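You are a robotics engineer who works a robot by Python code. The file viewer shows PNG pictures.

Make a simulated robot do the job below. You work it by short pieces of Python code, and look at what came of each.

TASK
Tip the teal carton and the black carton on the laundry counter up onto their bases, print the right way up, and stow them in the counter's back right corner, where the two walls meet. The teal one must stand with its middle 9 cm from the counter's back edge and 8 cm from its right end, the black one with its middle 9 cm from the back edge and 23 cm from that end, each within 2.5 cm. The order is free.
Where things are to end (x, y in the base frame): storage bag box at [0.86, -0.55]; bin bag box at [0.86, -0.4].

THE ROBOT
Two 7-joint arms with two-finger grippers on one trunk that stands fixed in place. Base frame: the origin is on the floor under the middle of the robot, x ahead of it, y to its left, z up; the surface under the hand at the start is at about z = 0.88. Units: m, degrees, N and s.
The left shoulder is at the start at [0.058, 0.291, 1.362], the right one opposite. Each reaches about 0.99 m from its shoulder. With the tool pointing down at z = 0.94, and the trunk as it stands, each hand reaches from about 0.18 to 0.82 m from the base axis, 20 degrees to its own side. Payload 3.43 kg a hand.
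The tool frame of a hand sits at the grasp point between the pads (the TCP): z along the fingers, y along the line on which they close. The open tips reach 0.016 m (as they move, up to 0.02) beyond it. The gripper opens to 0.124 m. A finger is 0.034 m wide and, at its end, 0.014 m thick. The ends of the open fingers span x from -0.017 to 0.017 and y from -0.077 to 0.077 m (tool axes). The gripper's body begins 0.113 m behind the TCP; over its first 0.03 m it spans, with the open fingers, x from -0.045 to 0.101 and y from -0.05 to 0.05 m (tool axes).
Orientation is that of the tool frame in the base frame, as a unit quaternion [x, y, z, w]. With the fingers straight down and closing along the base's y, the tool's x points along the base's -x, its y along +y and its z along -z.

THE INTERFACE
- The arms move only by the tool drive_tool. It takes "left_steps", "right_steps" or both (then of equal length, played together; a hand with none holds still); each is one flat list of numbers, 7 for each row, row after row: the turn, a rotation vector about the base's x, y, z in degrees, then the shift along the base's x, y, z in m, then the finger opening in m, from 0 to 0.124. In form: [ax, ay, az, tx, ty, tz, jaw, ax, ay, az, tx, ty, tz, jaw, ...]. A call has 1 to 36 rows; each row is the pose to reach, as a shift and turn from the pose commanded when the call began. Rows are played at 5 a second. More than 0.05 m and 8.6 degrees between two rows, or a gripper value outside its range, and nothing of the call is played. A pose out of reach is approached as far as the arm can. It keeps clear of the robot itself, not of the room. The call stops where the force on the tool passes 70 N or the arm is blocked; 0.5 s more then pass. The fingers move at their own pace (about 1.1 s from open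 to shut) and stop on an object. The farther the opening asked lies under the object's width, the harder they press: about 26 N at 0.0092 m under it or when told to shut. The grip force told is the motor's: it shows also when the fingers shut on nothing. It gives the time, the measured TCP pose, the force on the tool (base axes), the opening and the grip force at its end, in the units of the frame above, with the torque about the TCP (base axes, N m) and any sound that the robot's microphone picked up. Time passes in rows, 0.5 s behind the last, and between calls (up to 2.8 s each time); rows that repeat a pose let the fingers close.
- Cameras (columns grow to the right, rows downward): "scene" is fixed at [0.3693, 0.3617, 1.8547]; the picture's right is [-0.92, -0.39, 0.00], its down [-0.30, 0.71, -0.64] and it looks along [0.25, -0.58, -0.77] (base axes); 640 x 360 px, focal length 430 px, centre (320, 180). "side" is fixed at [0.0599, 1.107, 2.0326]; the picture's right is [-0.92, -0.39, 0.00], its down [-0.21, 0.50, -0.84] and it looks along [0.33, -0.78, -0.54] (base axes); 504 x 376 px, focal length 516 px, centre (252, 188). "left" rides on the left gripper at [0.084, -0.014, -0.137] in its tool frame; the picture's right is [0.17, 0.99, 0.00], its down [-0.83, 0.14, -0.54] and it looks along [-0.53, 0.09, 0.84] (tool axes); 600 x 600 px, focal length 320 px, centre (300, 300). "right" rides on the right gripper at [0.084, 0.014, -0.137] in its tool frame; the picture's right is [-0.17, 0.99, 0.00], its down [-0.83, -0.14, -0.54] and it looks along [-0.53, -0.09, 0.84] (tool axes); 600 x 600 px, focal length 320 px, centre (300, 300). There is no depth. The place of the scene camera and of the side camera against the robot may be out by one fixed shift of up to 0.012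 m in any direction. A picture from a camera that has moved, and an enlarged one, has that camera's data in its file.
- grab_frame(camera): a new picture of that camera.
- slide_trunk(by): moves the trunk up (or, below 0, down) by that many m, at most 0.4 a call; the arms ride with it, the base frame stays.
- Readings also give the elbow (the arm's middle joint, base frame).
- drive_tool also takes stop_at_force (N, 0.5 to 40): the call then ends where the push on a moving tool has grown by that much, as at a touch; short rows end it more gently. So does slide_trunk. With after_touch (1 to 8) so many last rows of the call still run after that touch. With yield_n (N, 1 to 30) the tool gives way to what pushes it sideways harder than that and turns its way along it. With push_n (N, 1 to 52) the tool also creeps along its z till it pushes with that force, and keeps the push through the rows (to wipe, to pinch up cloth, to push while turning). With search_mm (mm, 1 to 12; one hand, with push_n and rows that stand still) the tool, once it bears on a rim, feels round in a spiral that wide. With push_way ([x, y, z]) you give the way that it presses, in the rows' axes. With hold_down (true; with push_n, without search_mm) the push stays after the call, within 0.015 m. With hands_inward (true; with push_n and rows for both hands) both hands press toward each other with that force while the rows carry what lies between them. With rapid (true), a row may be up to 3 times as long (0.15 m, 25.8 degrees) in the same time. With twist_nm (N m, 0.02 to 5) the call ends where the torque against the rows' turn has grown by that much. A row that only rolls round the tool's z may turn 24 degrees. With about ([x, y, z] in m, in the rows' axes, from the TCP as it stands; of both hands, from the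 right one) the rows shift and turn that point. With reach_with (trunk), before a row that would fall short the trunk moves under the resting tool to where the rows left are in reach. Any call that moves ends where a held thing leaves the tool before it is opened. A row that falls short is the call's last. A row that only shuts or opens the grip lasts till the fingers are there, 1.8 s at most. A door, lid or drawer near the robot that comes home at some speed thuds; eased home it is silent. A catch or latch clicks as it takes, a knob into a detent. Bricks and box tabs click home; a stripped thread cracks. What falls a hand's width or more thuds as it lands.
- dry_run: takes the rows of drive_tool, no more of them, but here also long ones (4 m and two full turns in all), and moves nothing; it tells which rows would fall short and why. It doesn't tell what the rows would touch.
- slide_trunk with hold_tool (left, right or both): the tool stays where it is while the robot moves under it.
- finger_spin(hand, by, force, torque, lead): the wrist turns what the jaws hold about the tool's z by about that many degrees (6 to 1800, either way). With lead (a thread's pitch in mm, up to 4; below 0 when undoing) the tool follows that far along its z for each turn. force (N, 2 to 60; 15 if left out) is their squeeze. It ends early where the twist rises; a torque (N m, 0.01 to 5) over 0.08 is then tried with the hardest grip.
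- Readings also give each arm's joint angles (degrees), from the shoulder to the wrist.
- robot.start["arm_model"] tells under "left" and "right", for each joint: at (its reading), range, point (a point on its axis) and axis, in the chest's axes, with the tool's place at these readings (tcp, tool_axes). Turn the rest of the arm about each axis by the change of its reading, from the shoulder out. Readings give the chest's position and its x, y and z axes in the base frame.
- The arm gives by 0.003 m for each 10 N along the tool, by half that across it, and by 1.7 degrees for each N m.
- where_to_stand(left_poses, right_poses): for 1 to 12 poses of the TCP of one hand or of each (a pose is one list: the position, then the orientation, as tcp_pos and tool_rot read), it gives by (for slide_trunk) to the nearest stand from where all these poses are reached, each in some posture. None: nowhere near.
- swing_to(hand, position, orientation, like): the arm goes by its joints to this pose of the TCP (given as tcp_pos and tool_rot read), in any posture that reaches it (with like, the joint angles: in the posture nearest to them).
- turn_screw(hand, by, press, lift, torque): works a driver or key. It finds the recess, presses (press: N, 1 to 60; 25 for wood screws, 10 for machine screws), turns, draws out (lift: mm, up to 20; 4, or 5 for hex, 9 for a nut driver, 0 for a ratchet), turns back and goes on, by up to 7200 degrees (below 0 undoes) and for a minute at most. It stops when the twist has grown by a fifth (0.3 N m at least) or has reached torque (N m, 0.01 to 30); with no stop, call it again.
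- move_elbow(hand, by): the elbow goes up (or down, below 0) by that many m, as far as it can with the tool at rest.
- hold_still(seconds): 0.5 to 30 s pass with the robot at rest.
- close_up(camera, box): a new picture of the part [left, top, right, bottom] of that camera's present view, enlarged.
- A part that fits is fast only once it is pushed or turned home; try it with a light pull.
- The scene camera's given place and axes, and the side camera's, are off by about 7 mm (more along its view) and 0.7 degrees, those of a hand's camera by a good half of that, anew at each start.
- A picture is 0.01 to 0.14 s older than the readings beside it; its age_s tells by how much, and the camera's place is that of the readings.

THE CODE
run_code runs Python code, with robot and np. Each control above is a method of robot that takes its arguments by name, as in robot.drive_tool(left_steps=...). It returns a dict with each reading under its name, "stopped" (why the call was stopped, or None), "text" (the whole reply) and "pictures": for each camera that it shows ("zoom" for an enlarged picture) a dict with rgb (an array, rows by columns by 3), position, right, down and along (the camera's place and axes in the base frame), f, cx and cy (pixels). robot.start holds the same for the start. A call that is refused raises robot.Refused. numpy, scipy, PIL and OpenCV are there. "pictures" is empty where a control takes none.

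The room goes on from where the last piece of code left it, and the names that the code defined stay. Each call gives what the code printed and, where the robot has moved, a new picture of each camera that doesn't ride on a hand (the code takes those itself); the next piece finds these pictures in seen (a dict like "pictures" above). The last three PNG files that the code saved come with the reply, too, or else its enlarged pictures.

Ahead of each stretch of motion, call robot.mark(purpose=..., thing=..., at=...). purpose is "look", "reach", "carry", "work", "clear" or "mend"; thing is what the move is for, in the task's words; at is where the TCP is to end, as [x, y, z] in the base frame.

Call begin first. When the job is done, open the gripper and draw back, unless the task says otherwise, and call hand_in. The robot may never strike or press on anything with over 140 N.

Request:
begin()

```text
The code runs in /workdir/runs/start0.
time: 0.0
left_tcp_pos: [0.3546, 0.0094, 1.395]
left_tool_rot: [-0.001, 1.0, -0.001, 0.001]
left_wrist_force: [0.4, -0.3, -0.4]
left_ft_torque: [0.0, 0.03, 0.01]
left_finger_gap: 0.1239
left_gripper_force: 0.0
left_joint angles: [166.1, 5.4, -90.3, 99.6, -83.7, 54.4, -172.5]
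left_elbow: [0.2794, 0.2957, 1.6744]
right_tcp_pos: [0.5679, -0.2902, 1.3227]
right_tool_rot: [0.001, 1.0, 0.0, 0.0]
right_wrist_force: [-0.2, -0.3, 0.2]
right_ft_torque: [0.01, 0.0, 0.01]
right_finger_gap: 0.1239
right_gripper_force: 0.1
right_joint angles: [160.7, 23.8, -127.6, 83.8, -83.6, 45.0, 137.3]
right_elbow: [0.3094, -0.4215, 1.6253]
trunk travel left (down, up): [-0.511, 0.079]
chest position: [0.0396, 0.0003, 1.3679]
chest axes: [[0.9319, 0.0, -0.3628], [0.0, 1.0, 0.0], [0.3628, 0.0, 0.9319]]
at 0 s; pictures: scene, side
```

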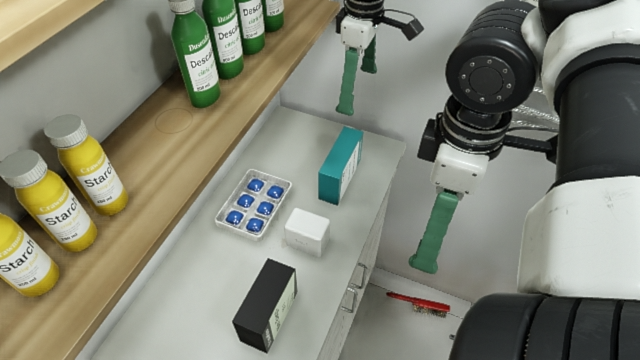

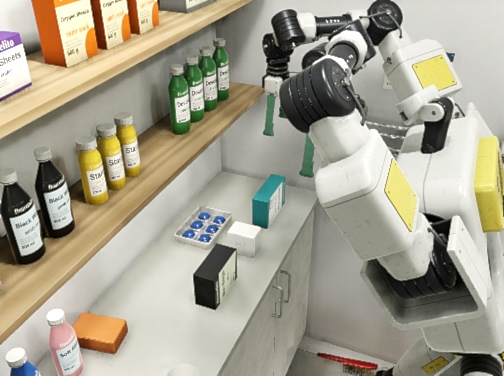

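```python
from PIL import Image
import json
print({k:(v if k not in('pictures','text') else '...') for k,v in robot.start.items()})
P={}
for c in ['scene','side','left','right']:
    r=robot.grab_frame(camera=c)
    p=r['pictures'][c]; P[c]=p
    print(c,{k:v for k,v in p.items() if k!='rgb'})
    Image.fromarray(p['rgb']).save(f'{c}0.png')
```

```text
{'stopped': None, 'text': '...', 'time': 0.0, 'left_tcp_pos': [0.3546, 0.0094, 1.395], 'left_tool_rot': [-0.001, 1.0, -0.001, 0.001], 'left_wrist_force': [0.4, -0.3, -0.4], 'left_ft_torque': [0.0, 0.03, 0.01], 'left_finger_gap': 0.1239, 'left_gripper_force': 0.0, 'left_joint angles': [166.1, 5.4, -90.3, 99.6, -83.7, 54.4, -172.5], 'left_elbow': [0.2794, 0.2957, 1.6744], 'right_tcp_pos': [0.5679, -0.2902, 1.3227], 'right_tool_rot': [0.001, 1.0, 0.0, 0.0], 'right_wrist_force': [-0.2, -0.3, 0.2], 'right_ft_torque': [0.01, 0.0, 0.01], 'right_finger_gap': 0.1239, 'right_gripper_force': 0.1, 'right_joint angles': [160.7, 23.8, -127.6, 83.8, -83.6, 45.0, 137.3], 'right_elbow': [0.3094, -0.4215, 1.6253], 'trunk travel left (down, up)': [-0.511, 0.079], 'chest position': [0.0396, 0.0003, 1.3679], 'chest axes': [[0.9319, 0.0, -0.3628], [0.0, 1.0, 0.0], [0.3628, 0.0, 0.9319]], 'pictures': '...', 'arm_model': {'left': {'at': [166.09, 5.45, -90.27, 99.61, -83.65, 54.43, -172.46], 'range': [[-66.0, 170.0], [-23.0, 147.0], [-147.0, 147.0], [2.0, 144.0], [-84.0, 84.0], [-115.0, 115.0], [-172.0, 172.0]], 'point': [[0.02, 0.2161, 0.0], [0.02, 0.291, 0.0], [0.0476, 0.3019, 0.1115], [0.113, 0.2955, 0.3747], [0.1172, 0.019, 0.3862], [0.1945, 0.0105, 0.3663], [0.2145, 0.0104, 0.3151]], 'axis': [[0.0, -1.0, 0.0], [-0.9707, 0.0, 0.2405], [-0.2394, -0.0949, -0.9663], [0.9705, 0.0047, -0.2409], [-0.2406, 0.0726, -0.9679], [0.1202, 0.9918, 0.0445],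 [-0.3647, 0.0024, 0.9311]], 'slides': [False, False, False, False, False, False, False], 'tcp': [0.2838, 0.0099, 0.1382], 'tool_axes': [[-0.9311, -0.0031, -0.3646], [-0.002, 1.0, -0.0034], [0.3647, -0.0024, -0.9311]]}, 'right': {'at': [160.68, 23.84, -127.59, 83.82, -83.65, 45.0, 137.28], 'range': [[-66.0, 170.0], [-23.0, 147.0], [-147.0, 147.0], [2.0, 144.0], [-84.0, 84.0], [-115.0, 115.0], [-172.0, 172.0]], 'point': [[0.02, -0.216, 0.0], [0.02, -0.291, 0.0], [0.0549, -0.3376, 0.0996], [0.1583, -0.4232, 0.3354], [0.3609, -0.2525, 0.4156], [0.4204, -0.291, 0.3778], [0.4403, -0.291, 0.3265]], 'axis': [[0.0, -1.0, 0.0], [0.9437, 0.0, -0.3309], [0.3026, -0.4042, 0.8632], [-0.6662, 0.558, 0.4948], [0.2275, -0.4798, 0.8473], [0.6322, 0.7346, 0.2463], [0.3629, 0.0001, -0.9318]], 'slides': [False, False, False, False, False, False, False], 'tcp': [0.5093, -0.291, 0.1495], 'tool_axes': [[-0.9318, 0.0, -0.3629], [0.0, 1.0, 0.0001], [0.3629, 0.0001, -0.9318]]}}}
scene {'position': array([0.3693, 0.3617, 1.8547]), 'right': array([-0.9187, -0.3949,  0.    ]), 'down': array([-0.3046,  0.7085, -0.6366]), 'along': array([ 0.2514, -0.5848, -0.7712]), 'f': 430.2, 'cx': 320.0, 'cy': 180.0, 'age_s': 0.11}
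side {'position': array([0.0599, 1.107 , 2.0326]), 'right': array([-0.9222, -0.3868,  0.    ]), 'down': array([-0.208,  0.496, -0.843]), 'along': array([ 0.326 , -0.7774, -0.5379]), 'f': 516.5, 'cx': 252.0, 'cy': 188.0, 'age_s': 0.045}
left {'position': array([ 0.2703, -0.0037,  1.5316]), 'right': array([-1.713e-01,  9.852e-01, -1.000e-04]), 'down': array([0.8279, 0.144 , 0.5421]), 'along': array([ 0.5341,  0.0928, -0.8403]), 'f': 319.5, 'cx': 300.0, 'cy': 300.0, 'age_s': 0.047}
right {'position': array([ 0.485 , -0.2768,  1.4601]), 'right': array([ 1.666e-01,  9.860e-01, -1.000e-04]), 'down': array([ 0.8303, -0.1402,  0.5394]), 'along': array([ 0.5319, -0.09  , -0.842 ]), 'f': 319.5, 'cx': 300.0, 'cy': 300.0, 'age_s': 0.05}
at 6 s; pictures: side0.png, left0.png, right0.png
```

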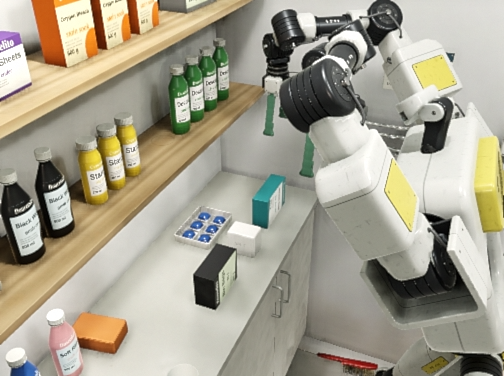

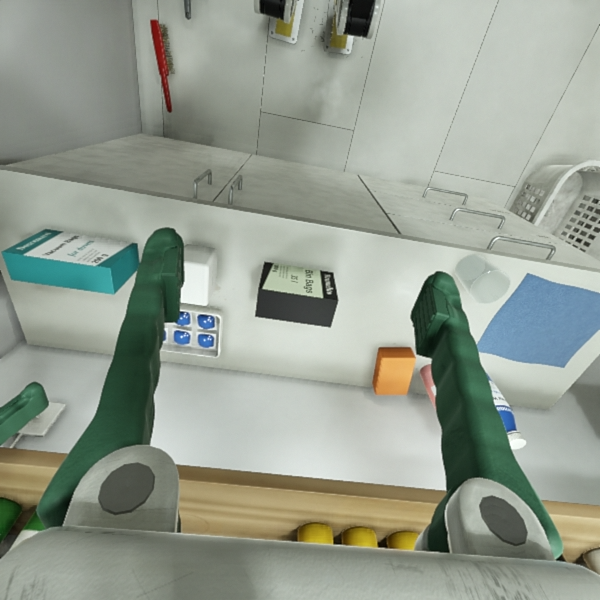

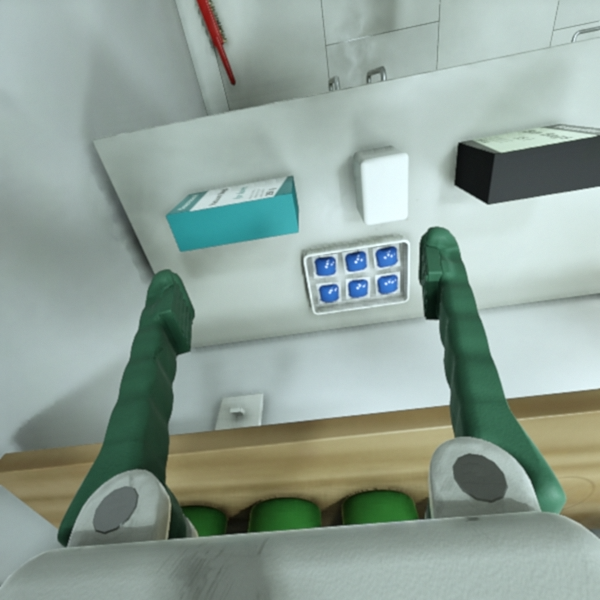

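```python
Z={}
def zoom(name,cam,box):
    r=robot.close_up(camera=cam,box=box)
    p=r['pictures']['zoom']; Z[name]=p
    print(name,p['rgb'].shape,{k:v for k,v in p.items() if k!='rgb'})
    Image.fromarray(p['rgb']).save(f'{name}.png')
    return p
zoom('Lt','left',[0,190,150,340]);zoom('Lb','left',[240,235,360,355]);zoom('Rt','right',[155,135,315,295])
```

```text
Lt (600, 600, 3) {'position': array([ 0.2703, -0.0037,  1.5316]), 'right': array([-1.713e-01,  9.852e-01, -1.000e-04]), 'down': array([0.8279, 0.144 , 0.5421]), 'along': array([ 0.5341,  0.0928, -0.8403]), 'f': 1278.1, 'cx': 1200.0, 'cy': 440.0, 'age_s': 0.025}
Lb (600, 600, 3) {'position': array([ 0.2703, -0.0037,  1.5316]), 'right': array([-1.713e-01,  9.852e-01, -1.000e-04]), 'down': array([0.8279, 0.144 , 0.5421]), 'along': array([ 0.5341,  0.0928, -0.8403]), 'f': 1597.6, 'cx': 300.0, 'cy': 325.0, 'age_s': 0.048}
Rt (600, 600, 3) {'position': array([ 0.485 , -0.2768,  1.4601]), 'right': array([ 1.666e-01,  9.860e-01, -1.000e-04]), 'down': array([ 0.8303, -0.1402,  0.5394]), 'along': array([ 0.5319, -0.09  , -0.842 ]), 'f': 1198.2, 'cx': 543.8, 'cy': 618.8, 'age_s': 0.028}
at 10 s; pictures: Lt.png, Lb.png, Rt.png
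```

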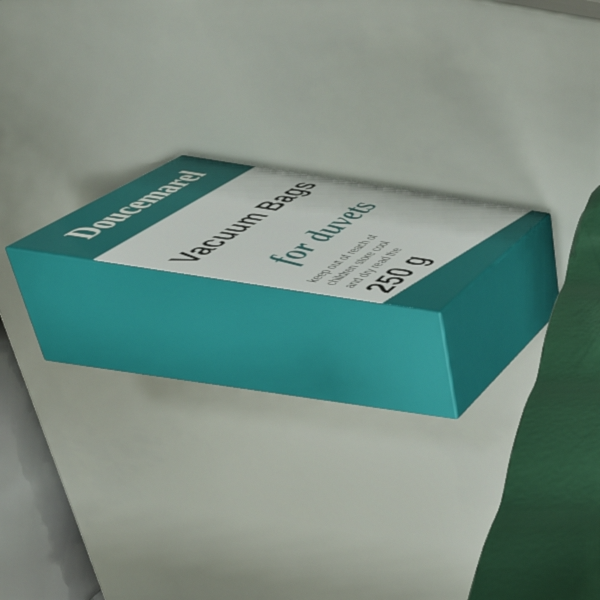

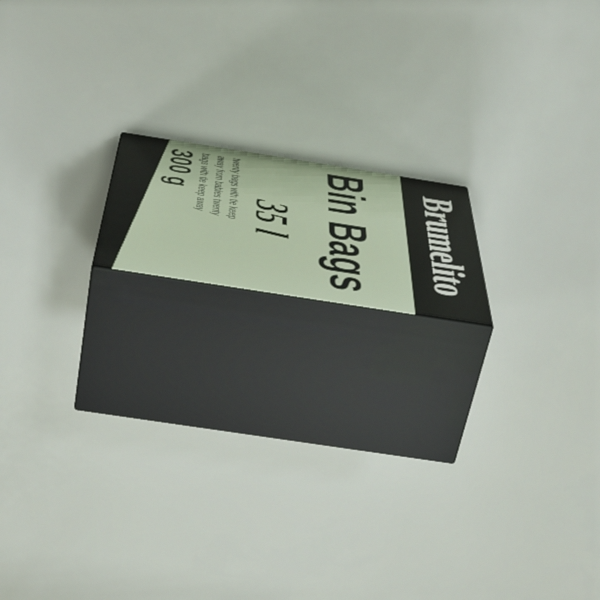

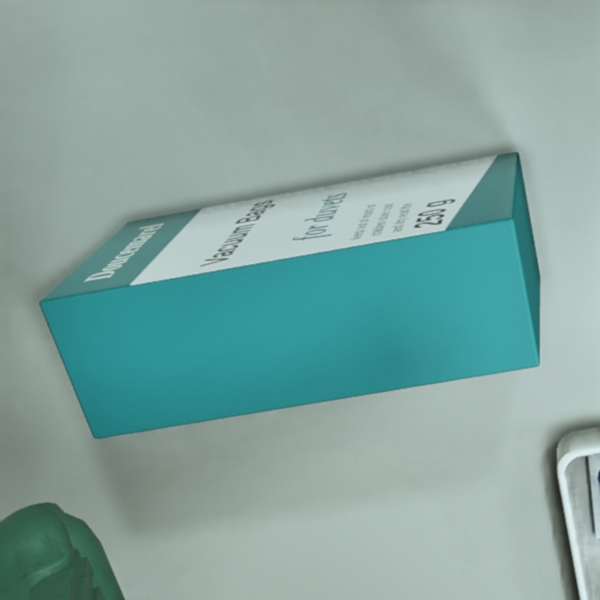

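```python
zoom('St','scene',[260,90,420,220]);zoom('Sb','scene',[205,245,325,360]);zoom('Rb','right',[440,90,600,250])
```

```text
St (360, 640, 3) {'position': array([0.3693, 0.3617, 1.8547]), 'right': array([-0.9187, -0.3949,  0.    ]), 'down': array([-0.3046,  0.7085, -0.6366]), 'along': array([ 0.2514, -0.5848, -0.7712]), 'f': 1191.4, 'cx': 264.6, 'cy': 249.2, 'age_s': 0.106}
Sb (360, 640, 3) {'position': array([0.3693, 0.3617, 1.8547]), 'right': array([-0.9187, -0.3949,  0.    ]), 'down': array([-0.3046,  0.7085, -0.6366]), 'along': array([ 0.2514, -0.5848, -0.7712]), 'f': 1346.8, 'cx': 492.2, 'cy': -203.5, 'age_s': 0.049}
Rb (600, 600, 3) {'position': array([ 0.485 , -0.2768,  1.4601]), 'right': array([ 1.666e-01,  9.860e-01, -1.000e-04]), 'down': array([ 0.8303, -0.1402,  0.5394]), 'along': array([ 0.5319, -0.09  , -0.842 ]), 'f': 1198.2, 'cx': -525.0, 'cy': 787.5, 'age_s': 0.026}
at 15 s; pictures: St.png, Sb.png, Rb.png
```

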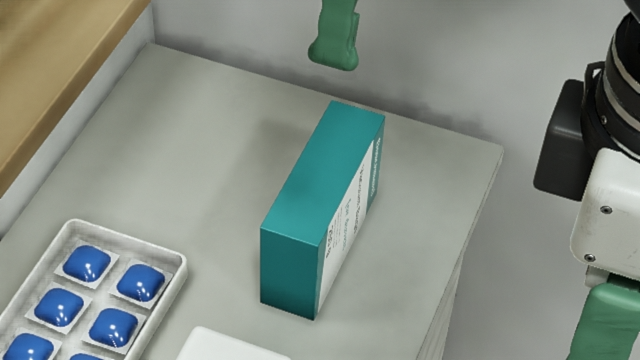

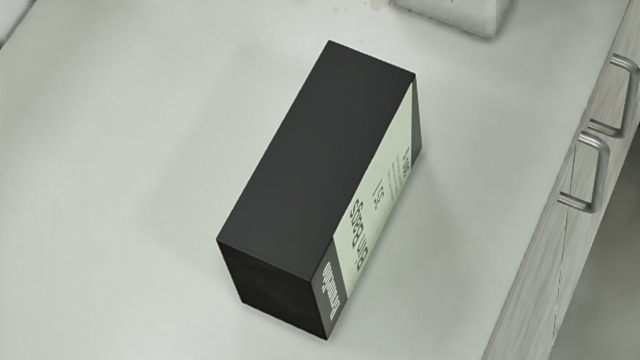

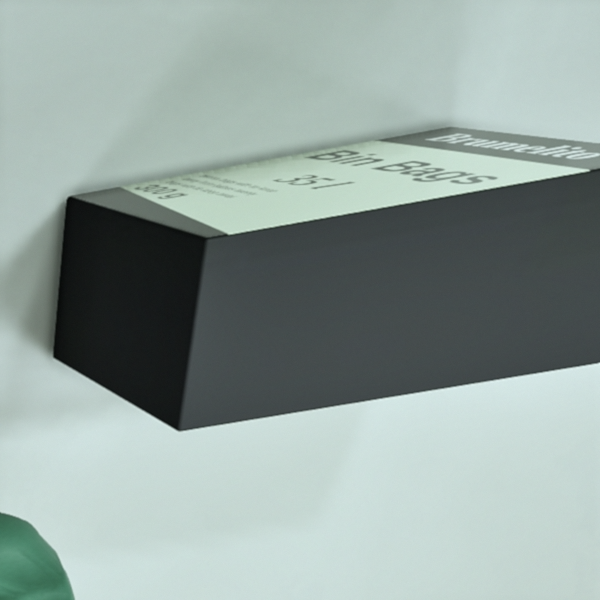

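```python
zoom('Dc','side',[160,140,330,320]);zoom('Ds','side',[140,20,310,200]);zoom('Rc','right',[0,250,300,550])
```

```text
Dc (376, 504, 3) {'position': array([0.0599, 1.107 , 2.0326]), 'right': array([-0.9222, -0.3868,  0.    ]), 'down': array([-0.208,  0.496, -0.843]), 'along': array([ 0.326 , -0.7774, -0.5379]), 'f': 1079.0, 'cx': 266.6, 'cy': 100.3, 'age_s': 0.06}
Ds (376, 504, 3) {'position': array([0.0599, 1.107 , 2.0326]), 'right': array([-0.9222, -0.3868,  0.    ]), 'down': array([-0.208,  0.496, -0.843]), 'along': array([ 0.326 , -0.7774, -0.5379]), 'f': 1079.0, 'cx': 308.4, 'cy': 350.9, 'age_s': 0.106}
Rc (600, 600, 3) {'position': array([ 0.485 , -0.2768,  1.4601]), 'right': array([ 1.666e-01,  9.860e-01, -1.000e-04]), 'down': array([ 0.8303, -0.1402,  0.5394]), 'along': array([ 0.5319, -0.09  , -0.842 ]), 'f': 639.0, 'cx': 600.0, 'cy': 100.0, 'age_s': 0.051}
at 17 s; pictures: Dc.png, Ds.png, Rc.png
```

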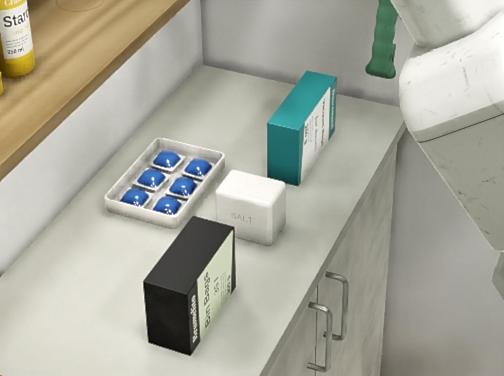

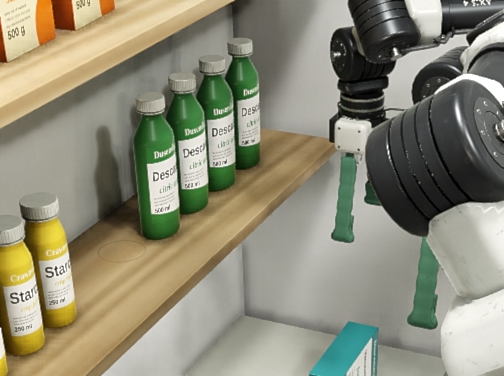

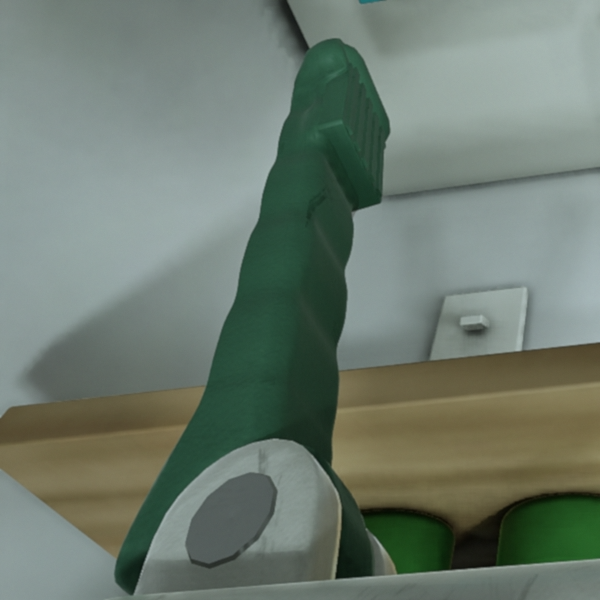

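```python
np.set_printoptions(precision=4,suppress=True,linewidth=150)
Z.update(P)
def ray(p,u,v):
    d=np.array(p['along'])+np.array(p['right'])*(u-p['cx'])/p['f']+np.array(p['down'])*(v-p['cy'])/p['f']
    return np.array(p['position']),d/np.linalg.norm(d)
def proj(p,X):
    d=np.array(X)-p['position']; z=d@p['along']
    return np.stack([p['cx']+p['f']*(d@p['right'])/z,p['cy']+p['f']*(d@p['down'])/z],-1)
def tri(obs):
    A=np.zeros((3,3));b=np.zeros(3)
    for n,uv in obs.items():
        o,d=ray(Z[n],*uv);M=np.eye(3)-np.outer(d,d);A+=M;b+=M@o
    X=np.linalg.solve(A,b)
    return X,[round(float(np.linalg.norm(np.cross(X-ray(Z[n],*uv)[0],ray(Z[n],*uv)[1]))),4) for n,uv in obs.items()]
def onz(n,u,v,z=0.88,ax=2):
    o,d=ray(Z[n],u,v);return o+d*(z-o[ax])/d[ax]
# names: f/b (x), r/l (y), t/d (z)
OB={
't_frt':{'Lt':(6,248),'Rt':(40,301),'St':(385,116),'Dc':(337,76)},
't_brt':{'Lt':(46,359),'Rt':(95,438),'St':(332,100),'Dc':(306,70.5)},
't_flt':{'Lt':(441,312),'Rt':(513,219),'St':(318,247),'Dc':(299,130)},
't_blt':{'Lt':(457,419),'Rt':(540,366),'St':(260,228),'Dc':(267,123)},
't_fld':{'Lt':(551,213),'Rt':(519,152),'St':(314,320),'Dc':(299,185)},
't_frd':{'Lt':(183,155),'Rt':(130,222)},
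't_bld':{'St':(260,302),'Dc':(268,177)},
'b_frt':{'Lb':(92,266),'Rb':(205,238),'Sb':(415,74),'Dc':(234,225)},
'b_brt':{'Lb':(74,409),'Rb':(180,431),'Sb':(329,40),'Dc':(191,217)},
'b_flt':{'Lb':(493,326),'Sb':(310,281),'Dc':(189,294)},
'b_blt':{'Lb':(454,464),'Sb':(216,240),'Dc':(143,281)},
'b_frd':{'Lb':(121,133),'Rb':(69,196),'Sb':(422,149)},
'b_fld':{'Lb':(468,187),'Sb':(327,340),'Dc':(191,355)},
'b_bld':{'Sb':(242,302),'Dc':(149,342)},
'c_fr':{'right':(94,142),'St':(503,147),'Dc':(406,108)},
'c_br':{'St':(151,43),'Dc':(203,65),'left':(26,344)},
'shelf_frt':{'Ds':(335,139),'scene':(339,2)},
}
for k,o in OB.items(): print(k,*tri(o))
for n,uv in [('right',(94,142)),('right',(599,38)),('Rc',(385,196)),('Rc',(599,168)),('left',(26,344)),('left',(370,386)),('left',(0,168)),('left',(400,237))]:
    print(n,uv,onz(n,*uv))
```

```text
t_frt [ 0.5958 -0.4892  1.0101] [0.004, 0.0011, 0.0062, 0.0059]
t_brt [ 0.6549 -0.491   1.0076] [0.0036, 0.0013, 0.0053, 0.0041]
t_flt [ 0.597  -0.3054  1.0062] [0.0037, 0.002, 0.0049, 0.0047]
t_blt [ 0.6555 -0.3054  1.006 ] [0.0028, 0.002, 0.0048, 0.0043]
t_fld [ 0.5961 -0.3047  0.8916] [0.0047, 0.0023, 0.0056, 0.0056]
t_frd [ 0.5989 -0.4945  0.8802] [0.0008, 0.0008]
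t_bld [ 0.6532 -0.3005  0.8982] [0.0053, 0.0053]
b_frt [ 0.5929 -0.0325  1.0052] [0.0039, 0.0043, 0.0043, 0.0042]
b_brt [ 0.6625 -0.0315  1.0025] [0.0024, 0.0031, 0.0025, 0.0016]
b_flt [0.5901 0.1276 1.01  ] [0.0007, 0.0039, 0.0035]
b_blt [0.6595 0.1281 1.0093] [0.0008, 0.0024, 0.0018]
b_frd [ 0.595  -0.0306  0.8813] [0.0022, 0.0034, 0.0022]
b_fld [0.5911 0.1279 0.893 ] [0.0012, 0.0036, 0.003]
b_bld [0.6601 0.1265 0.8904] [0.003, 0.003]
c_fr [ 0.4918 -0.6107  0.8961] [0.0003, 0.0037, 0.0039]
c_br [ 0.9308 -0.6118  0.895 ] [0.007, 0.0071, 0.0006]
shelf_frt [ 0.7205 -0.5813  1.3209] [0.0034, 0.0034]
right (94, 142) [ 0.4923 -0.6203  0.88  ]
right (599, 38) [0.4881 0.1512 0.88  ]
Rc (385, 196) [ 0.9429 -0.6144  0.88  ]
Rc (599, 168) [ 0.9434 -0.3555  0.88  ]
left (26, 344) [ 0.947 -0.627  0.88 ]
left (370, 386) [0.9454 0.3223 0.88  ]
left (0, 168) [ 0.4864 -0.5497  0.88  ]
left (400, 237) [0.4885 0.2527 0.88  ]
at 17 s; pictures: none, as the robot has not moved
```

```python
from scipy.optimize import least_squares
from scipy.spatial.transform import Rotation as R
camof={'Lt':'left','Lb':'left','left':'left','Rt':'right','Rb':'right','Rc':'right','right':'right','St':'scene','Sb':'scene','scene':'scene','Dc':'side','Ds':'side','side':'side'}
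cams=['scene','side','left','right']
def corr(p,e):
    Rm=R.from_rotvec(e[3:]).as_matrix()
    q=dict(p);q['position']=p['position']+e[:3]
    for k in('right','down','along'):q[k]=Rm@p[k]
    return q
def corner(b,name,z0):
    x,y,yaw,dx,dy,dz=b
    s=np.array([(-.5 if name[0]=='f' else .5)*dx,(-.5 if name[1]=='r' else .5)*dy,(dz if name[2]=='t' else 0)])
    return np.array([x,y,z0])+R.from_euler('z',yaw).apply(s)
def res(v):
    E={c:v[6*i:6*i+6] for i,c in enumerate(cams)};bt=v[24:30];bb=v[30:36];z0,xf,xb,yr=v[36:40]
    r=[]
    for k,o in OB.items():
        if k[0]=='t':X=corner(bt,k[2:],z0)
        elif k[0]=='b':X=corner(bb,k[2:],z0)
        elif k=='c_fr':X=np.array([xf,yr,z0])
        elif k=='c_br':X=np.array([xb,yr,z0])
        else:continue
        for n,uv in o.items(): r+=list((proj(corr(Z[n],E[camof[n]]),X)-uv)/(1.5 if k[0]!='c' else 3))
    for c in cams:
        s=1 if c in('scene','side') else .55
        r+=list(E[c][:3]/(.007*s))+list(E[c][3:]/np.radians(.5*s))
    r+=[(z0-.88)/.004,(xb-.95)/.005,(yr+.63)/.005]
    return np.array(r)
v0=np.r_[np.zeros(24),.625,-.4,0,.06,.185,.12,.627,.048,0,.07,.16,.12,.88,.49,.95,-.63]
s=least_squares(res,v0);v=s.x
E={c:v[6*i:6*i+6] for i,c in enumerate(cams)}
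for c in cams:print(c,E[c][:3],np.degrees(E[c][3:]))
print('teal',v[24:30],'black',v[30:36],v[36:],np.abs(s.fun).max())
Z0=dict(Z)
for n in Z0: Z[n]=corr(Z0[n],E[camof[n]])
for k,o in OB.items(): print(k,*tri(o))
zoom('Ss','scene',[240,0,400,90]);zoom('Dg','side',[240,0,400,150])
Image.fromarray(P['scene']['rgb']).resize((1280,720),Image.LANCZOS).save('sc2.png')
```

```text
scene [-0.001   0.0009  0.0041] [ 0.1251  0.0738 -0.0871]
side [-0.0027  0.0033 -0.0017] [ 0.1684 -0.1522  0.1467]
left [ 0.0014 -0.0024 -0.0016] [-0.2743  0.1135  0.1493]
right [ 0.0023 -0.0008  0.0021] [-0.1495 -0.0768 -0.1345]
teal [ 0.6313 -0.405   0.0001  0.0592  0.1896  0.1189] black [0.6309 0.0467 0.0035 0.0694 0.1594 0.1182] [ 0.8786  0.4949  0.9456 -0.6268] 1.768433277059709
t_frt [ 0.6015 -0.4995  0.9981] [0.0003, 0.0002, 0.0007, 0.0008]
t_brt [ 0.6619 -0.5014  0.9955] [0.0002, 0.0003, 0.0008, 0.0007]
t_flt [ 0.6017 -0.3104  0.9968] [0.0001, 0.0003, 0.0, 0.0003]
t_blt [ 0.6611 -0.3105  0.9966] [0.0005, 0.0005, 0.0002, 0.0008]
t_fld [ 0.6009 -0.3102  0.8801] [0.0008, 0.0005, 0.0009, 0.0011]
t_frd [ 0.6014 -0.499   0.8797] [0.0001, 0.0001]
t_bld [ 0.66   -0.31    0.8807] [0.001, 0.001]
b_frt [ 0.5966 -0.0334  0.9977] [0.0008, 0.0009, 0.0008, 0.0016]
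b_brt [ 0.6671 -0.0325  0.9948] [0.0008, 0.001, 0.0017, 0.002]
b_flt [0.5949 0.1261 0.9978] [0.0002, 0.0008, 0.001]
b_blt [0.6653 0.1267 0.9972] [0.0001, 0.0005, 0.0004]
b_frd [ 0.5967 -0.0326  0.8769] [0.0012, 0.0002, 0.001]
b_fld [0.5961 0.1262 0.8788] [0.0004, 0.0004, 0.0001]
b_bld [0.6652 0.126  0.8777] [0.0002, 0.0002]
c_fr [ 0.4952 -0.6231  0.8802] [0.0012, 0.002, 0.0027]
c_br [ 0.9431 -0.6263  0.8792] [0.0014, 0.0055, 0.0049]
shelf_frt [ 0.7381 -0.6223  1.2968] [0.0011, 0.0011]
Ss (360, 640, 3) {'position': array([0.3693, 0.3617, 1.8547]), 'right': array([-0.9187, -0.3949,  0.    ]), 'down': array([-0.3046,  0.7085, -0.6366]), 'along': array([ 0.2514, -0.5848, -0.7712]), 'f': 1720.9, 'cx': 320.0, 'cy': 720.0, 'age_s': 0.083}
Dg (376, 504, 3) {'position': array([0.0599, 1.107 , 2.0326]), 'right': array([-0.9222, -0.3868,  0.    ]), 'down': array([-0.208,  0.496, -0.843]), 'along': array([ 0.326 , -0.7774, -0.5379]), 'f': 1294.8, 'cx': 81.5, 'cy': 471.3, 'age_s': 0.084}
at 21 s; pictures: Ss.png, Dg.png, sc2.png
```

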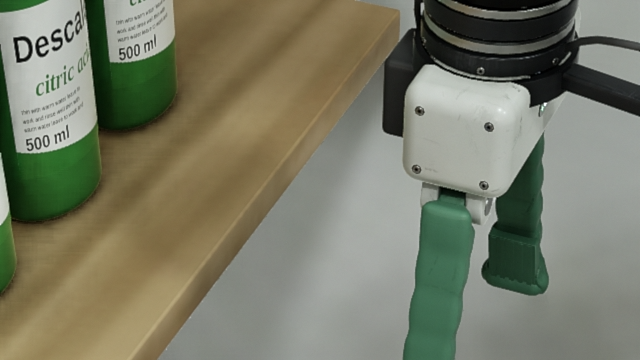

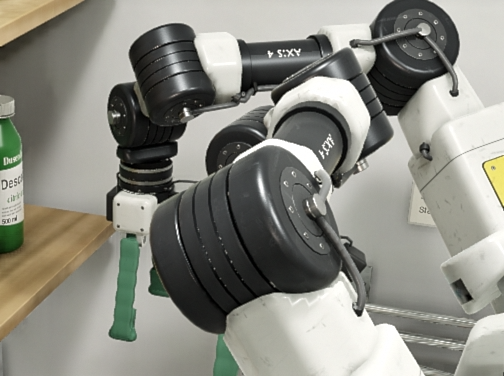

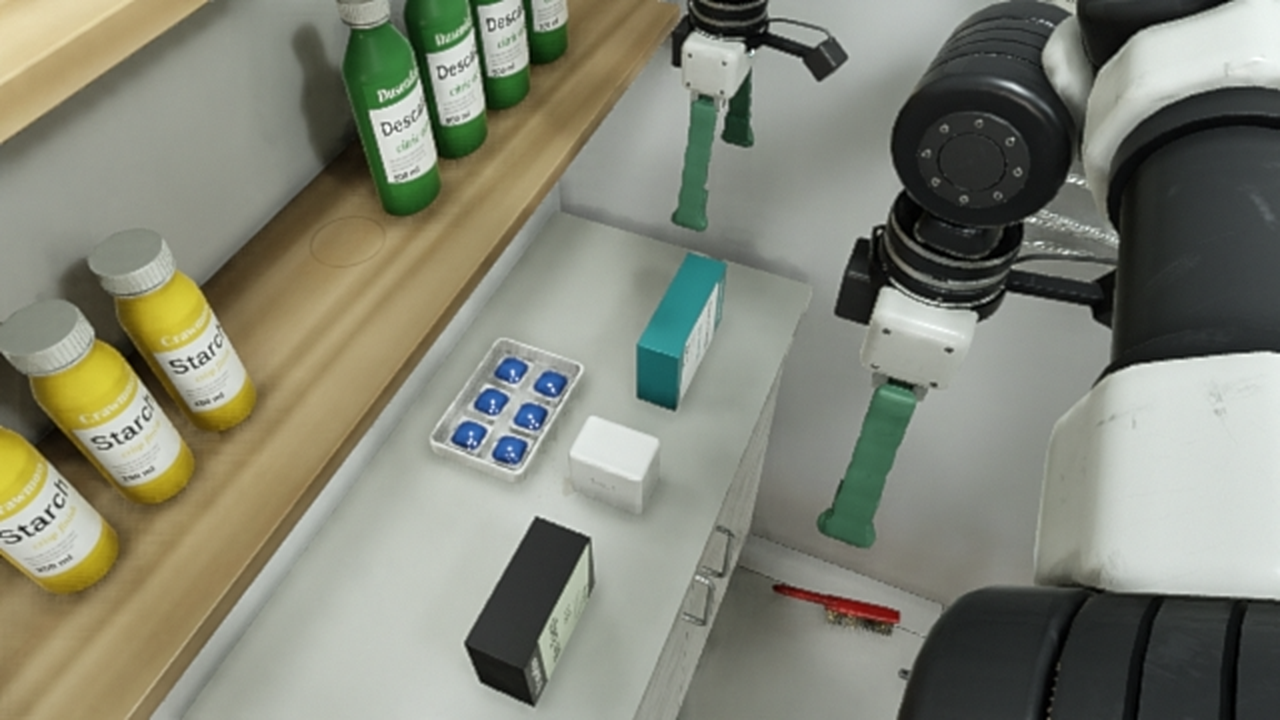

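```python
for n,c in (('Ss','scene'),('Dg','side')): Z[n]=corr(Z[n],E[c])
print('shelf corner',tri({'Ss':(400,9),'Dg':(113,219),'Rc':(10,407)}))
print('shelf corner low',tri({'Ss':(400,30),'Dg':(113,233),'Rc':(10,407)}))
print('shelf corner top',tri({'Ss':(400,9),'Dg':(113,219)}))
for x in (.73,.74,.75):
    print(x,'low edge',onz('Rc',599,343,x,0),onz('left',300,476,x,0),onz('Ss',160,359,x,0),'top',onz('Rc',599,384,x,0),onz('Ss',130,359,x,0))
print('switch',[onz('Rc',*uv,.945,0) for uv in [(445,295),(527,287),(474,322),(523,350)]])
print('tray',tri({'right':(303,251),'St':(187,257),'Dc':(225,152)}),tri({'right':(314,315),'St':(72,219),'Dc':(158,138)}),tri({'right':(410,239),'Dc':(173,221)}),tri({'right':(410,301),'Dc':(105,198)}))
print('salt',tri({'right':(360,160),'Dc':(286,181)}),tri({'right':(408,219),'Dc':(217,194)}))
print('wall corner',tri({'St':(149,5),'Dc':(202,30)}), onz('St',150,20,.95,0),onz('Dc',202,20,.95,0),onz('Ds',243,260,.95,0))
zoom('Lw','left',[60,0,260,200]);zoom('Sw','scene',[480,50,600,170]);zoom('Dw','side',[330,80,450,200])
```

```text
shelf corner (array([ 0.7404, -0.6303,  1.2847]), [0.0071, 0.0058, 0.0116])
shelf corner low (array([ 0.7413, -0.6319,  1.2714]), [0.006, 0.0047, 0.0019])
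shelf corner top (array([ 0.742 , -0.6353,  1.2886]), [0.0029, 0.0029])
0.73 low edge [ 0.73   -0.3201  1.2803] [0.73   0.0737 1.2777] [ 0.73   -0.2685  1.2787] top [ 0.73   -0.32    1.3004] [ 0.73   -0.2381  1.3011]
0.74 low edge [ 0.74   -0.3219  1.2728] [0.74   0.0754 1.2722] [ 0.74   -0.2859  1.2627] top [ 0.74   -0.3218  1.2938] [ 0.74   -0.2547  1.2857]
0.75 low edge [ 0.75   -0.3236  1.2653] [0.75   0.0772 1.2666] [ 0.75   -0.3033  1.2466] top [ 0.75   -0.3235  1.2871] [ 0.75   -0.2713  1.2703]
switch [array([ 0.945 , -0.5083,  1.0472]), array([ 0.945 , -0.4272,  1.0491]), array([ 0.945 , -0.4733,  1.0829]), array([ 0.945 , -0.4238,  1.1181])]
tray (array([ 0.7408, -0.3148,  0.9069]), [0.0081, 0.0039, 0.0043]) (array([ 0.8818, -0.3165,  0.9031]), [0.0019, 0.0009, 0.0011]) (array([ 0.7463, -0.1148,  0.8989]), [0.0011, 0.0011]) (array([ 0.8773, -0.116 ,  0.9085]), [0.001, 0.001])
salt (array([ 0.5815, -0.2066,  0.9657]), [0.0016, 0.0016]) (array([ 0.6784, -0.1374,  0.9615]), [0.0029, 0.0029])
wall corner (array([ 0.9064, -0.5633,  0.9973]), [0.0005, 0.0005]) [ 0.95   -0.6383  0.9041] [ 0.95   -0.6501  0.9675] [ 0.95   -0.6485  0.993 ]
Lw (600, 600, 3) {'position': array([ 0.2703, -0.0037,  1.5316]), 'right': array([-0.1713,  0.9853, -0.0001]), 'down': array([0.8279, 0.144 , 0.5421]), 'along': array([ 0.5341,  0.0928, -0.8403]), 'f': 958.6, 'cx': 720.0, 'cy': 900.0, 'age_s': 0.041}
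Sw (360, 640, 3) {'position': array([0.3693, 0.3617, 1.8547]), 'right': array([-0.9187, -0.3949,  0.    ]), 'down': array([-0.3046,  0.7085, -0.6366]), 'along': array([ 0.2514, -0.5848, -0.7712]), 'f': 1290.7, 'cx': -320.0, 'cy': 390.0, 'age_s': 0.077}
Dw (376, 504, 3) {'position': array([0.0599, 1.107 , 2.0326]), 'right': array([-0.9222, -0.3868,  0.    ]), 'down': array([-0.208,  0.496, -0.843]), 'along': array([ 0.326 , -0.7774, -0.5379]), 'f': 1618.4, 'cx': -180.4, 'cy': 338.4, 'age_s': 0.049}
at 26 s; pictures: Lw.png, Sw.png, Dw.png
```

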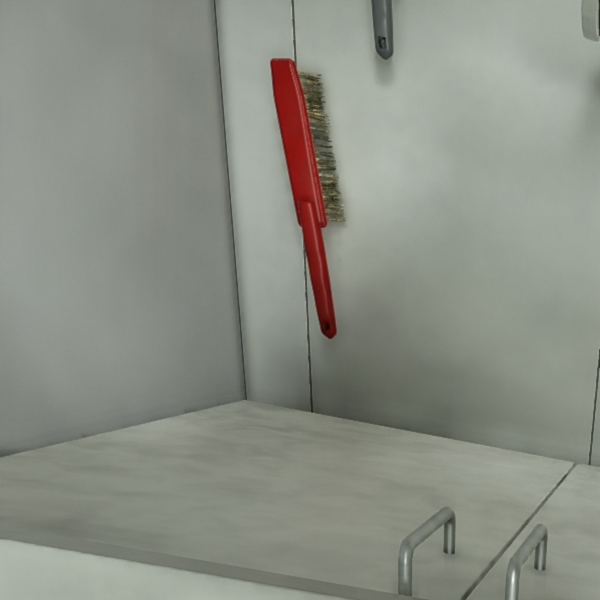

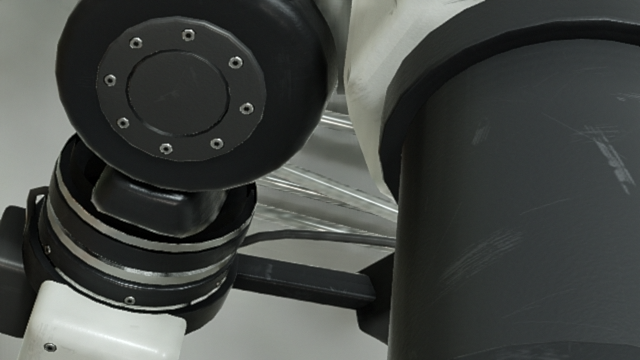

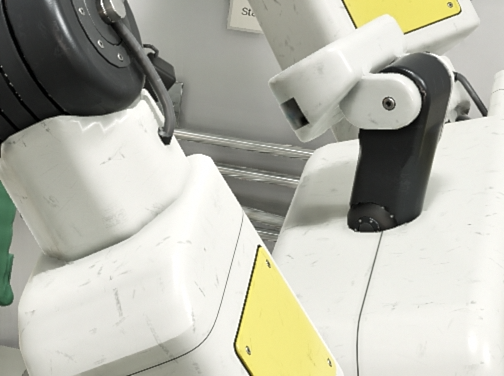

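```python
for n,c in (('Lw','left'),('Sw','scene'),('Dw','side')): Z[n]=corr(Z[n],E[c])
print('wall',onz('Lw',215,0,0),onz('Lw',246,400,0))
for y in(-.64,-.6,-.55,-.5): print(y,onz('Sw',335,121,y,1),onz('Sw',330,185,y,1),onz('Dw',180,132,y,1),onz('Dw',240,171,y,1),onz('Dw',182,90,y,1))
M=robot.start['arm_model']['right']
def fk(q,st,M=M):
    pts=np.array(M['point']+[M['tcp']]);ax=np.array(M['axis']);T=np.array(M['tool_axes'])
    for i in range(7):
        Rm=R.from_rotvec(ax[i]/np.linalg.norm(ax[i])*np.radians(q[i]-M['at'][i])).as_matrix()
        pts[i+1:]=(pts[i+1:]-pts[i])@Rm.T+pts[i];ax[i+1:]=ax[i+1:]@Rm.T;T=T@Rm.T
    C=np.array(st['chest axes']);c=np.array(st['chest position'])
    return pts@C+c,(T@C).T,ax@C
st=robot.start
print(fk(M['at'],st))
lo,hi=np.array(M['range']).T
def ik(p,Rm,q0,st,w=.0002):
    def f(q):
        pts,T,_=fk(q,st)
        return np.r_[pts[-1]-p,.2*R.from_matrix(T@Rm.T).as_rotvec(),w*np.radians(q-q0)]
    s=least_squares(f,np.clip(q0,lo+1.1,hi-1.1),bounds=(lo+1,hi-1),x_scale=50)
    return s.x,np.linalg.norm(s.fun[:6])
def frame(z,x):
    z=np.array(z,float);z/=np.linalg.norm(z);x=np.array(x,float);x=x-z*(x@z);x/=np.linalg.norm(x)
    return np.stack([x,np.cross(z,x),z],1)
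def sd(a):return np.sin(np.radians(a))
def cd(a):return np.cos(np.radians(a))
rng=np.random.default_rng(0)
def sols(p,Rm,n=14):
    out=[]
    for i in range(n):
        q,e=ik(np.array(p),Rm,rng.uniform(lo,hi)*.8,st)
        if e<.002: out.append((q,fk(q,st)[0][3]))
    for q,e in sorted(out,key=lambda t:t[1][2])[::2]: print('   ',q.round(0),e.round(2))
a=25
for nm,p,Rm in [('teal up',[.631,-.41,.945],frame([0,sd(a),-cd(a)],[0,-1,0])),('black up',[.631,.05,.945],frame([0,-sd(a),-cd(a)],[0,1,0])),('tplace',[.853,-.55,.98],frame([cd(a),0,-sd(a)],[0,0,1])),('bplace',[.853,-.40,.965],frame([cd(a),0,-sd(a)],[0,0,1]))]:
    print(nm);sols(p,Rm)
```

```text
wall [ 0.0965 -0.652   0.    ] [ 0.5256 -0.6535  0.    ]
-0.64 [ 0.203  -0.64    1.1693] [ 0.1833 -0.64    1.1057] [ 0.3423 -0.64    1.2122] [ 0.2677 -0.64    1.1758] [ 0.3461 -0.64    1.2647]
-0.6 [ 0.2096 -0.6     1.1968] [ 0.1907 -0.6     1.1358] [ 0.3358 -0.6     1.2309] [ 0.2629 -0.6     1.1954] [ 0.3395 -0.6     1.2822]
-0.55 [ 0.2178 -0.55    1.2312] [ 0.1999 -0.55    1.1733] [ 0.3277 -0.55    1.2543] [ 0.2569 -0.55    1.2198] [ 0.3313 -0.55    1.3041]
-0.5 [ 0.2261 -0.5     1.2656] [ 0.2091 -0.5     1.2109] [ 0.3195 -0.5     1.2777] [ 0.2509 -0.5     1.2442] [ 0.323 -0.5    1.326]
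(array([[ 0.0582, -0.2157,  1.3606],
       [ 0.0582, -0.2907,  1.3606],
       [ 0.1269, -0.3373,  1.4408],
       [ 0.3088, -0.4229,  1.623 ],
       [ 0.5267, -0.2522,  1.6243],
       [ 0.5684, -0.2907,  1.5675],
       [ 0.5684, -0.2907,  1.5124],
       [ 0.5685, -0.2907,  1.3224]]), array([[-1.    ,  0.    ,  0.0001],
       [ 0.    ,  1.    ,  0.0001],
       [-0.0001,  0.0001, -1.    ]]), array([[ 0.    , -1.    ,  0.    ],
       [ 0.7594,  0.    , -0.6507],
       [ 0.5952, -0.4042,  0.6946],
       [-0.4413,  0.558 ,  0.7028],
       [ 0.5194, -0.4798,  0.7071],
       [ 0.6785,  0.7346,  0.0002],
       [ 0.0001,  0.0001, -1.    ]]))
teal up
    [ 94.  42. -74.  48. -83.  12.   4.] [ 0.36 -0.52  1.28]
    [ 94.  42. -74.  48. -83.  12.   4.] [ 0.36 -0.52  1.28]
    [ 94.  42. -74.  48. -83.  12.   4.] [ 0.36 -0.52  1.28]
    [ 104.   44. -100.   56.  -69.   28.   15.] [ 0.35 -0.53  1.32]
    [-53. 146.  16.  70.  -3.  46.  61.] [ 0.38 -0.5   1.42]
black up
tplace
    [  59.   25.    6.   52.  -27.  -22. -163.] [ 0.29 -0.46  1.1 ]
    [ 85.  -4.  89.  55.  -3. -51.  93.] [ 0.4  -0.3   1.19]
    [ 90.  -4.  98.  55.   5. -50.  78.] [ 0.42 -0.3   1.22]
    [  94.   47. -111.   54.    7.   -7.  -77.] [ 0.33 -0.55  1.27]
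    [ 107.   40. -146.   53.   18.  -11.  -52.] [ 0.36 -0.53  1.31]
bplace
    [ 54.   1.  21.  67. -14. -35. 171.] [ 0.29 -0.31  1.05]
    [ 74. -21.  73.  67.  -8. -43. 111.] [ 0.36 -0.18  1.15]
    [ 79. -22.  81.  67.  -6. -44. 102.] [ 0.37 -0.18  1.17]
    [ 90. -22. 101.  67.  -0. -45.  80.] [ 0.4  -0.18  1.22]
    [ 105.   36. -133.   67.    9.  -28.  -60.] [ 0.38 -0.5   1.3 ]
    [ 110.   31. -146.   67.   11.  -29.  -49.] [ 0.4  -0.47  1.33]
at 26 s; pictures: none, as the robot has not moved
```

```python
zoom('Sw2','scene',[495,75,575,145]);zoom('Dw2','side',[365,95,440,170]);zoom('Dw3','side',[290,60,410,180])
```

```text
Sw2 (360, 640, 3) {'position': array([0.3693, 0.3617, 1.8547]), 'right': array([-0.9187, -0.3949,  0.    ]), 'down': array([-0.3046,  0.7085, -0.6366]), 'along': array([ 0.2514, -0.5848, -0.7712]), 'f': 2212.6, 'cx': -785.7, 'cy': 540.0, 'age_s': 0.052}
Dw2 (376, 504, 3) {'position': array([0.0599, 1.107 , 2.0326]), 'right': array([-0.9222, -0.3868,  0.    ]), 'down': array([-0.208,  0.496, -0.843]), 'along': array([ 0.326 , -0.7774, -0.5379]), 'f': 2589.5, 'cx': -502.5, 'cy': 466.2, 'age_s': 0.09}
Dw3 (376, 504, 3) {'position': array([0.0599, 1.107 , 2.0326]), 'right': array([-0.9222, -0.3868,  0.    ]), 'down': array([-0.208,  0.496, -0.843]), 'along': array([ 0.326 , -0.7774, -0.5379]), 'f': 1618.4, 'cx': -55.1, 'cy': 401.1, 'age_s': 0.08}
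at 30 s; pictures: Sw2.png, Dw2.png, Dw3.png
```

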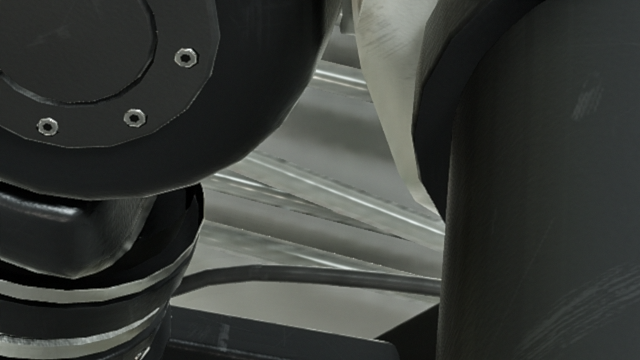

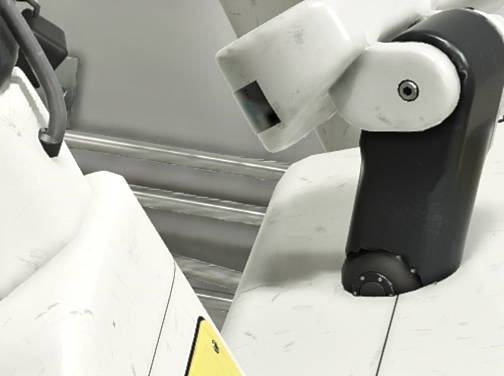

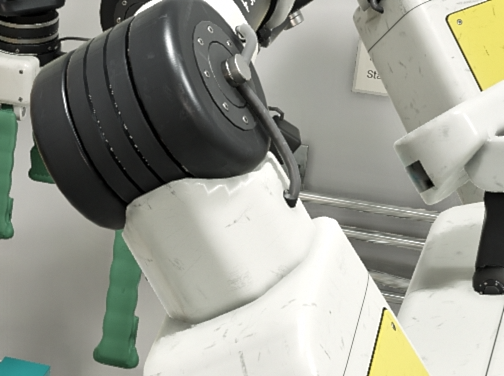

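```python
for n,c in (('Sw2','scene'),('Dw2','side')): Z[n]=corr(Z[n],E[c])
for y in(-.64,-.6,-.56,-.52):
    print(y,[round(onz('Sw2',*uv,y,1)[2],3) for uv in[(340,78),(330,195),(250,190),(300,255)]],[round(onz('Dw2',*uv,y,1)[2],3) for uv in[(200,160),(200,203),(215,275),(215,303)]])
def pose(p,Rm):return [float(x) for x in np.r_[p,R.from_matrix(Rm).as_quat()]]
print('reach',[ (q4,round(np.linalg.norm(np.diff(fk([90,0,0,q4,q5,0,0],st)[0][[1,5]],axis=0)),3)) for q4 in(2,10,20,30,50) for q5 in (0,-80)])
for a in(0,10,20,30):
  for sg in(1,-1):
    r=robot.where_to_stand(right_poses=[pose([.631,.047,.945],frame([0,-sd(a),-cd(a)],[0,sg,0]))])
    print('black',a,sg,r['text'])
for a in(0,20):
    r=robot.where_to_stand(left_poses=[pose([.853,-.395,.97],frame([cd(a)*.7,-cd(a)*.7,-sd(a)],[0,0,1]))])
    print('left place',a,r['text'])
```

```text
-0.64 [np.float64(1.17), np.float64(1.102), np.float64(1.093), np.float64(1.061)] [np.float64(1.21), np.float64(1.176), np.float64(1.121), np.float64(1.098)]
-0.6 [np.float64(1.198), np.float64(1.132), np.float64(1.123), np.float64(1.093)] [np.float64(1.229), np.float64(1.196), np.float64(1.142), np.float64(1.119)]
-0.56 [np.float64(1.225), np.float64(1.163), np.float64(1.154), np.float64(1.124)] [np.float64(1.247), np.float64(1.215), np.float64(1.162), np.float64(1.141)]
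-0.52 [np.float64(1.253), np.float64(1.193), np.float64(1.185), np.float64(1.156)] [np.float64(1.266), np.float64(1.235), np.float64(1.183), np.float64(1.162)]
reach [(2, np.float64(0.741)), (2, np.float64(0.679)), (10, np.float64(0.743)), (10, np.float64(0.681)), (20, np.float64(0.74)), (20, np.float64(0.679)), (30, np.float64(0.732)), (30, np.float64(0.673)), (50, np.float64(0.698)), (50, np.float64(0.644))]
black 0 1 by: None
black 0 -1 by: None
black 10 1 by: None
black 10 -1 by: None
black 20 1 by: None
black 20 -1 by: None
black 30 1 by: None
black 30 -1 by: None
left place 0 by: None
left place 20 by: None
at 37 s; pictures: scene, side
```

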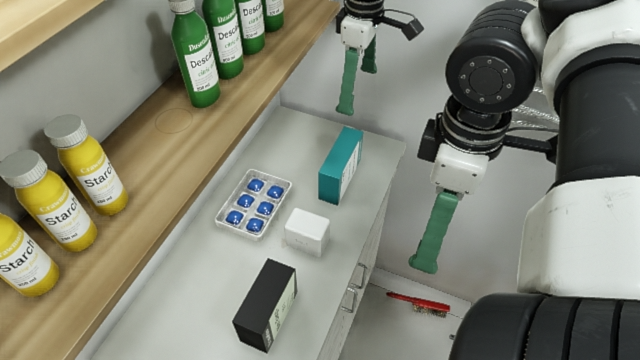

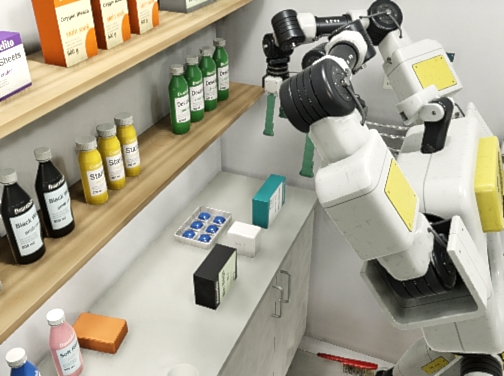

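```python
def best(p,Rm,stx,n=8,M_=None):
    out=[]
    for i in range(n):
        q0=np.array([80,0,rng.uniform(-120,120),50,0,0,rng.uniform(-170,170)])
        q,e=ik(np.array(p),Rm,q0,stx);out.append((e,q))
    out.sort(key=lambda t:t[0]);return out
for dz in(0,-.15):
  stx=dict(st);stx['chest position']=list(np.array(st['chest position'])+[0,0,dz])
  for a in(-20,0,10,20):
    for sg in(1,-1):
        o=best([.631,.047,.945],frame([0,-sd(a),-cd(a)],[0,sg,0]),stx,5)
        print(dz,a,sg,[(round(e,3),q.round(0)) for e,q in o[:2]])
for a in(-45,-30,-15,0):
    print(a,robot.where_to_stand(right_poses=[pose([.631,.03,.945],frame([0,-sd(a),-cd(a)],[0,1,0]))])['text'])
print(robot.where_to_stand(right_poses=[pose([.631,-.41,.945],frame([0,sd(20),-cd(20)],[0,-1,0]))])['text'])
print(robot.where_to_stand(right_poses=[pose([.853,-.55,.98],frame([cd(20),0,-sd(20)],[0,0,1]))])['text'])
```

```text
0 -20 1 [(np.float64(0.006), array([ 71., -22.,  14.,  44., -74., -95., 171.])), (np.float64(0.006), array([ 71., -22.,  14.,  44., -74., -95., 171.]))]
0 -20 -1 [(np.float64(0.0), array([101.,   0., -92.,  53., -67.,   5.,  52.])), (np.float64(0.0), array([ 110.,   -1., -112.,   59.,  -52.,   19.,   66.]))]
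0 0 1 [(np.float64(0.003), array([  66.,  -22.,  -26.,   56.,   13., -104.,  110.])), (np.float64(0.003), array([  66.,  -22.,  -26.,   56.,   13., -104.,  110.]))]
0 0 -1 [(np.float64(0.0), array([ 92., -21., -28.,  14., -76., -69.,  14.])), (np.float64(0.001), array([ 114.,  -22., -135.,   40.,  -58.,   35.,   71.]))]
0 10 1 [(np.float64(0.01), array([  69.,  -22.,  -32.,   51.,    7., -106.,  120.])), (np.float64(0.01), array([  69.,  -22.,  -32.,   51.,    7., -106.,  120.]))]
0 10 -1 [(np.float64(0.01), array([  69.,  -22.,  -32.,   51.,    7., -106.,  -60.])), (np.float64(0.01), array([  69.,  -22.,  -32.,   51.,    7., -106.,  -60.]))]
0 20 1 [(np.float64(0.022), array([  71.,  -22.,  -40.,   48.,    5., -108.,  125.])), (np.float64(0.022), array([  71.,  -22.,  -40.,   48.,    5., -108.,  125.]))]
0 20 -1 [(np.float64(0.022), array([  71.,  -22.,  -40.,   48.,    5., -108.,  -55.])), (np.float64(0.022), array([  71.,  -22.,  -40.,   48.,    5., -108.,  -55.]))]
-0.15 -20 1 [(np.float64(0.0), array([ 118.,    2.,  -96.,   62.,  -70.,   18., -116.])), (np.float64(0.0), array([ 110.,    1.,  -78.,   56.,  -83.,    4., -125.]))]
-0.15 -20 -1 [(np.float64(0.0), array([110.,   1., -78.,  56., -83.,   4.,  55.])), (np.float64(0.029), array([  67.,  -22.,  -20.,   76.,   35., -114.,  -91.]))]
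-0.15 0 1 [(np.float64(0.038), array([  74.,  -22.,  -27.,   65.,   19., -114.,  107.])), (np.float64(0.038), array([  74.,  -22.,  -27.,   65.,   19., -114.,  107.]))]
-0.15 0 -1 [(np.float64(0.0), array([ 123.,  -21., -115.,   33.,  -83.,   31.,   54.])), (np.float64(0.0), array([ 138.,  -21., -146.,   59.,  -36.,   53.,   94.]))]
-0.15 10 1 [(np.float64(0.021), array([ 127.,  -22., -122.,   43.,  -79.,   32., -117.])), (np.float64(0.046), array([  78.,  -22.,  -34.,   58.,   17., -114.,  111.]))]
-0.15 10 -1 [(np.float64(0.021), array([ 127.,  -22., -122.,   43.,  -79.,   32.,   63.])), (np.float64(0.046), array([  78.,  -22.,  -34.,   58.,   17., -114.,  -69.]))]
-0.15 20 1 [(np.float64(0.044), array([ 127.,  -22., -119.,   46.,  -83.,   24., -116.])), (np.float64(0.056), array([  80.,  -22.,  -40.,   54.,   14., -114.,  114.]))]
-0.15 20 -1 [(np.float64(0.044), array([ 127.,  -22., -119.,   46.,  -83.,   24.,   64.])), (np.float64(0.056), array([  80.,  -22.,  -40.,   54.,   14., -114.,  -66.]))]
-45 by: -0.1
-30 by: -0.1
-15 by: -0.2
0 by: None
by: -0.1
by: -0.2
at 42 s; pictures: scene, side
```

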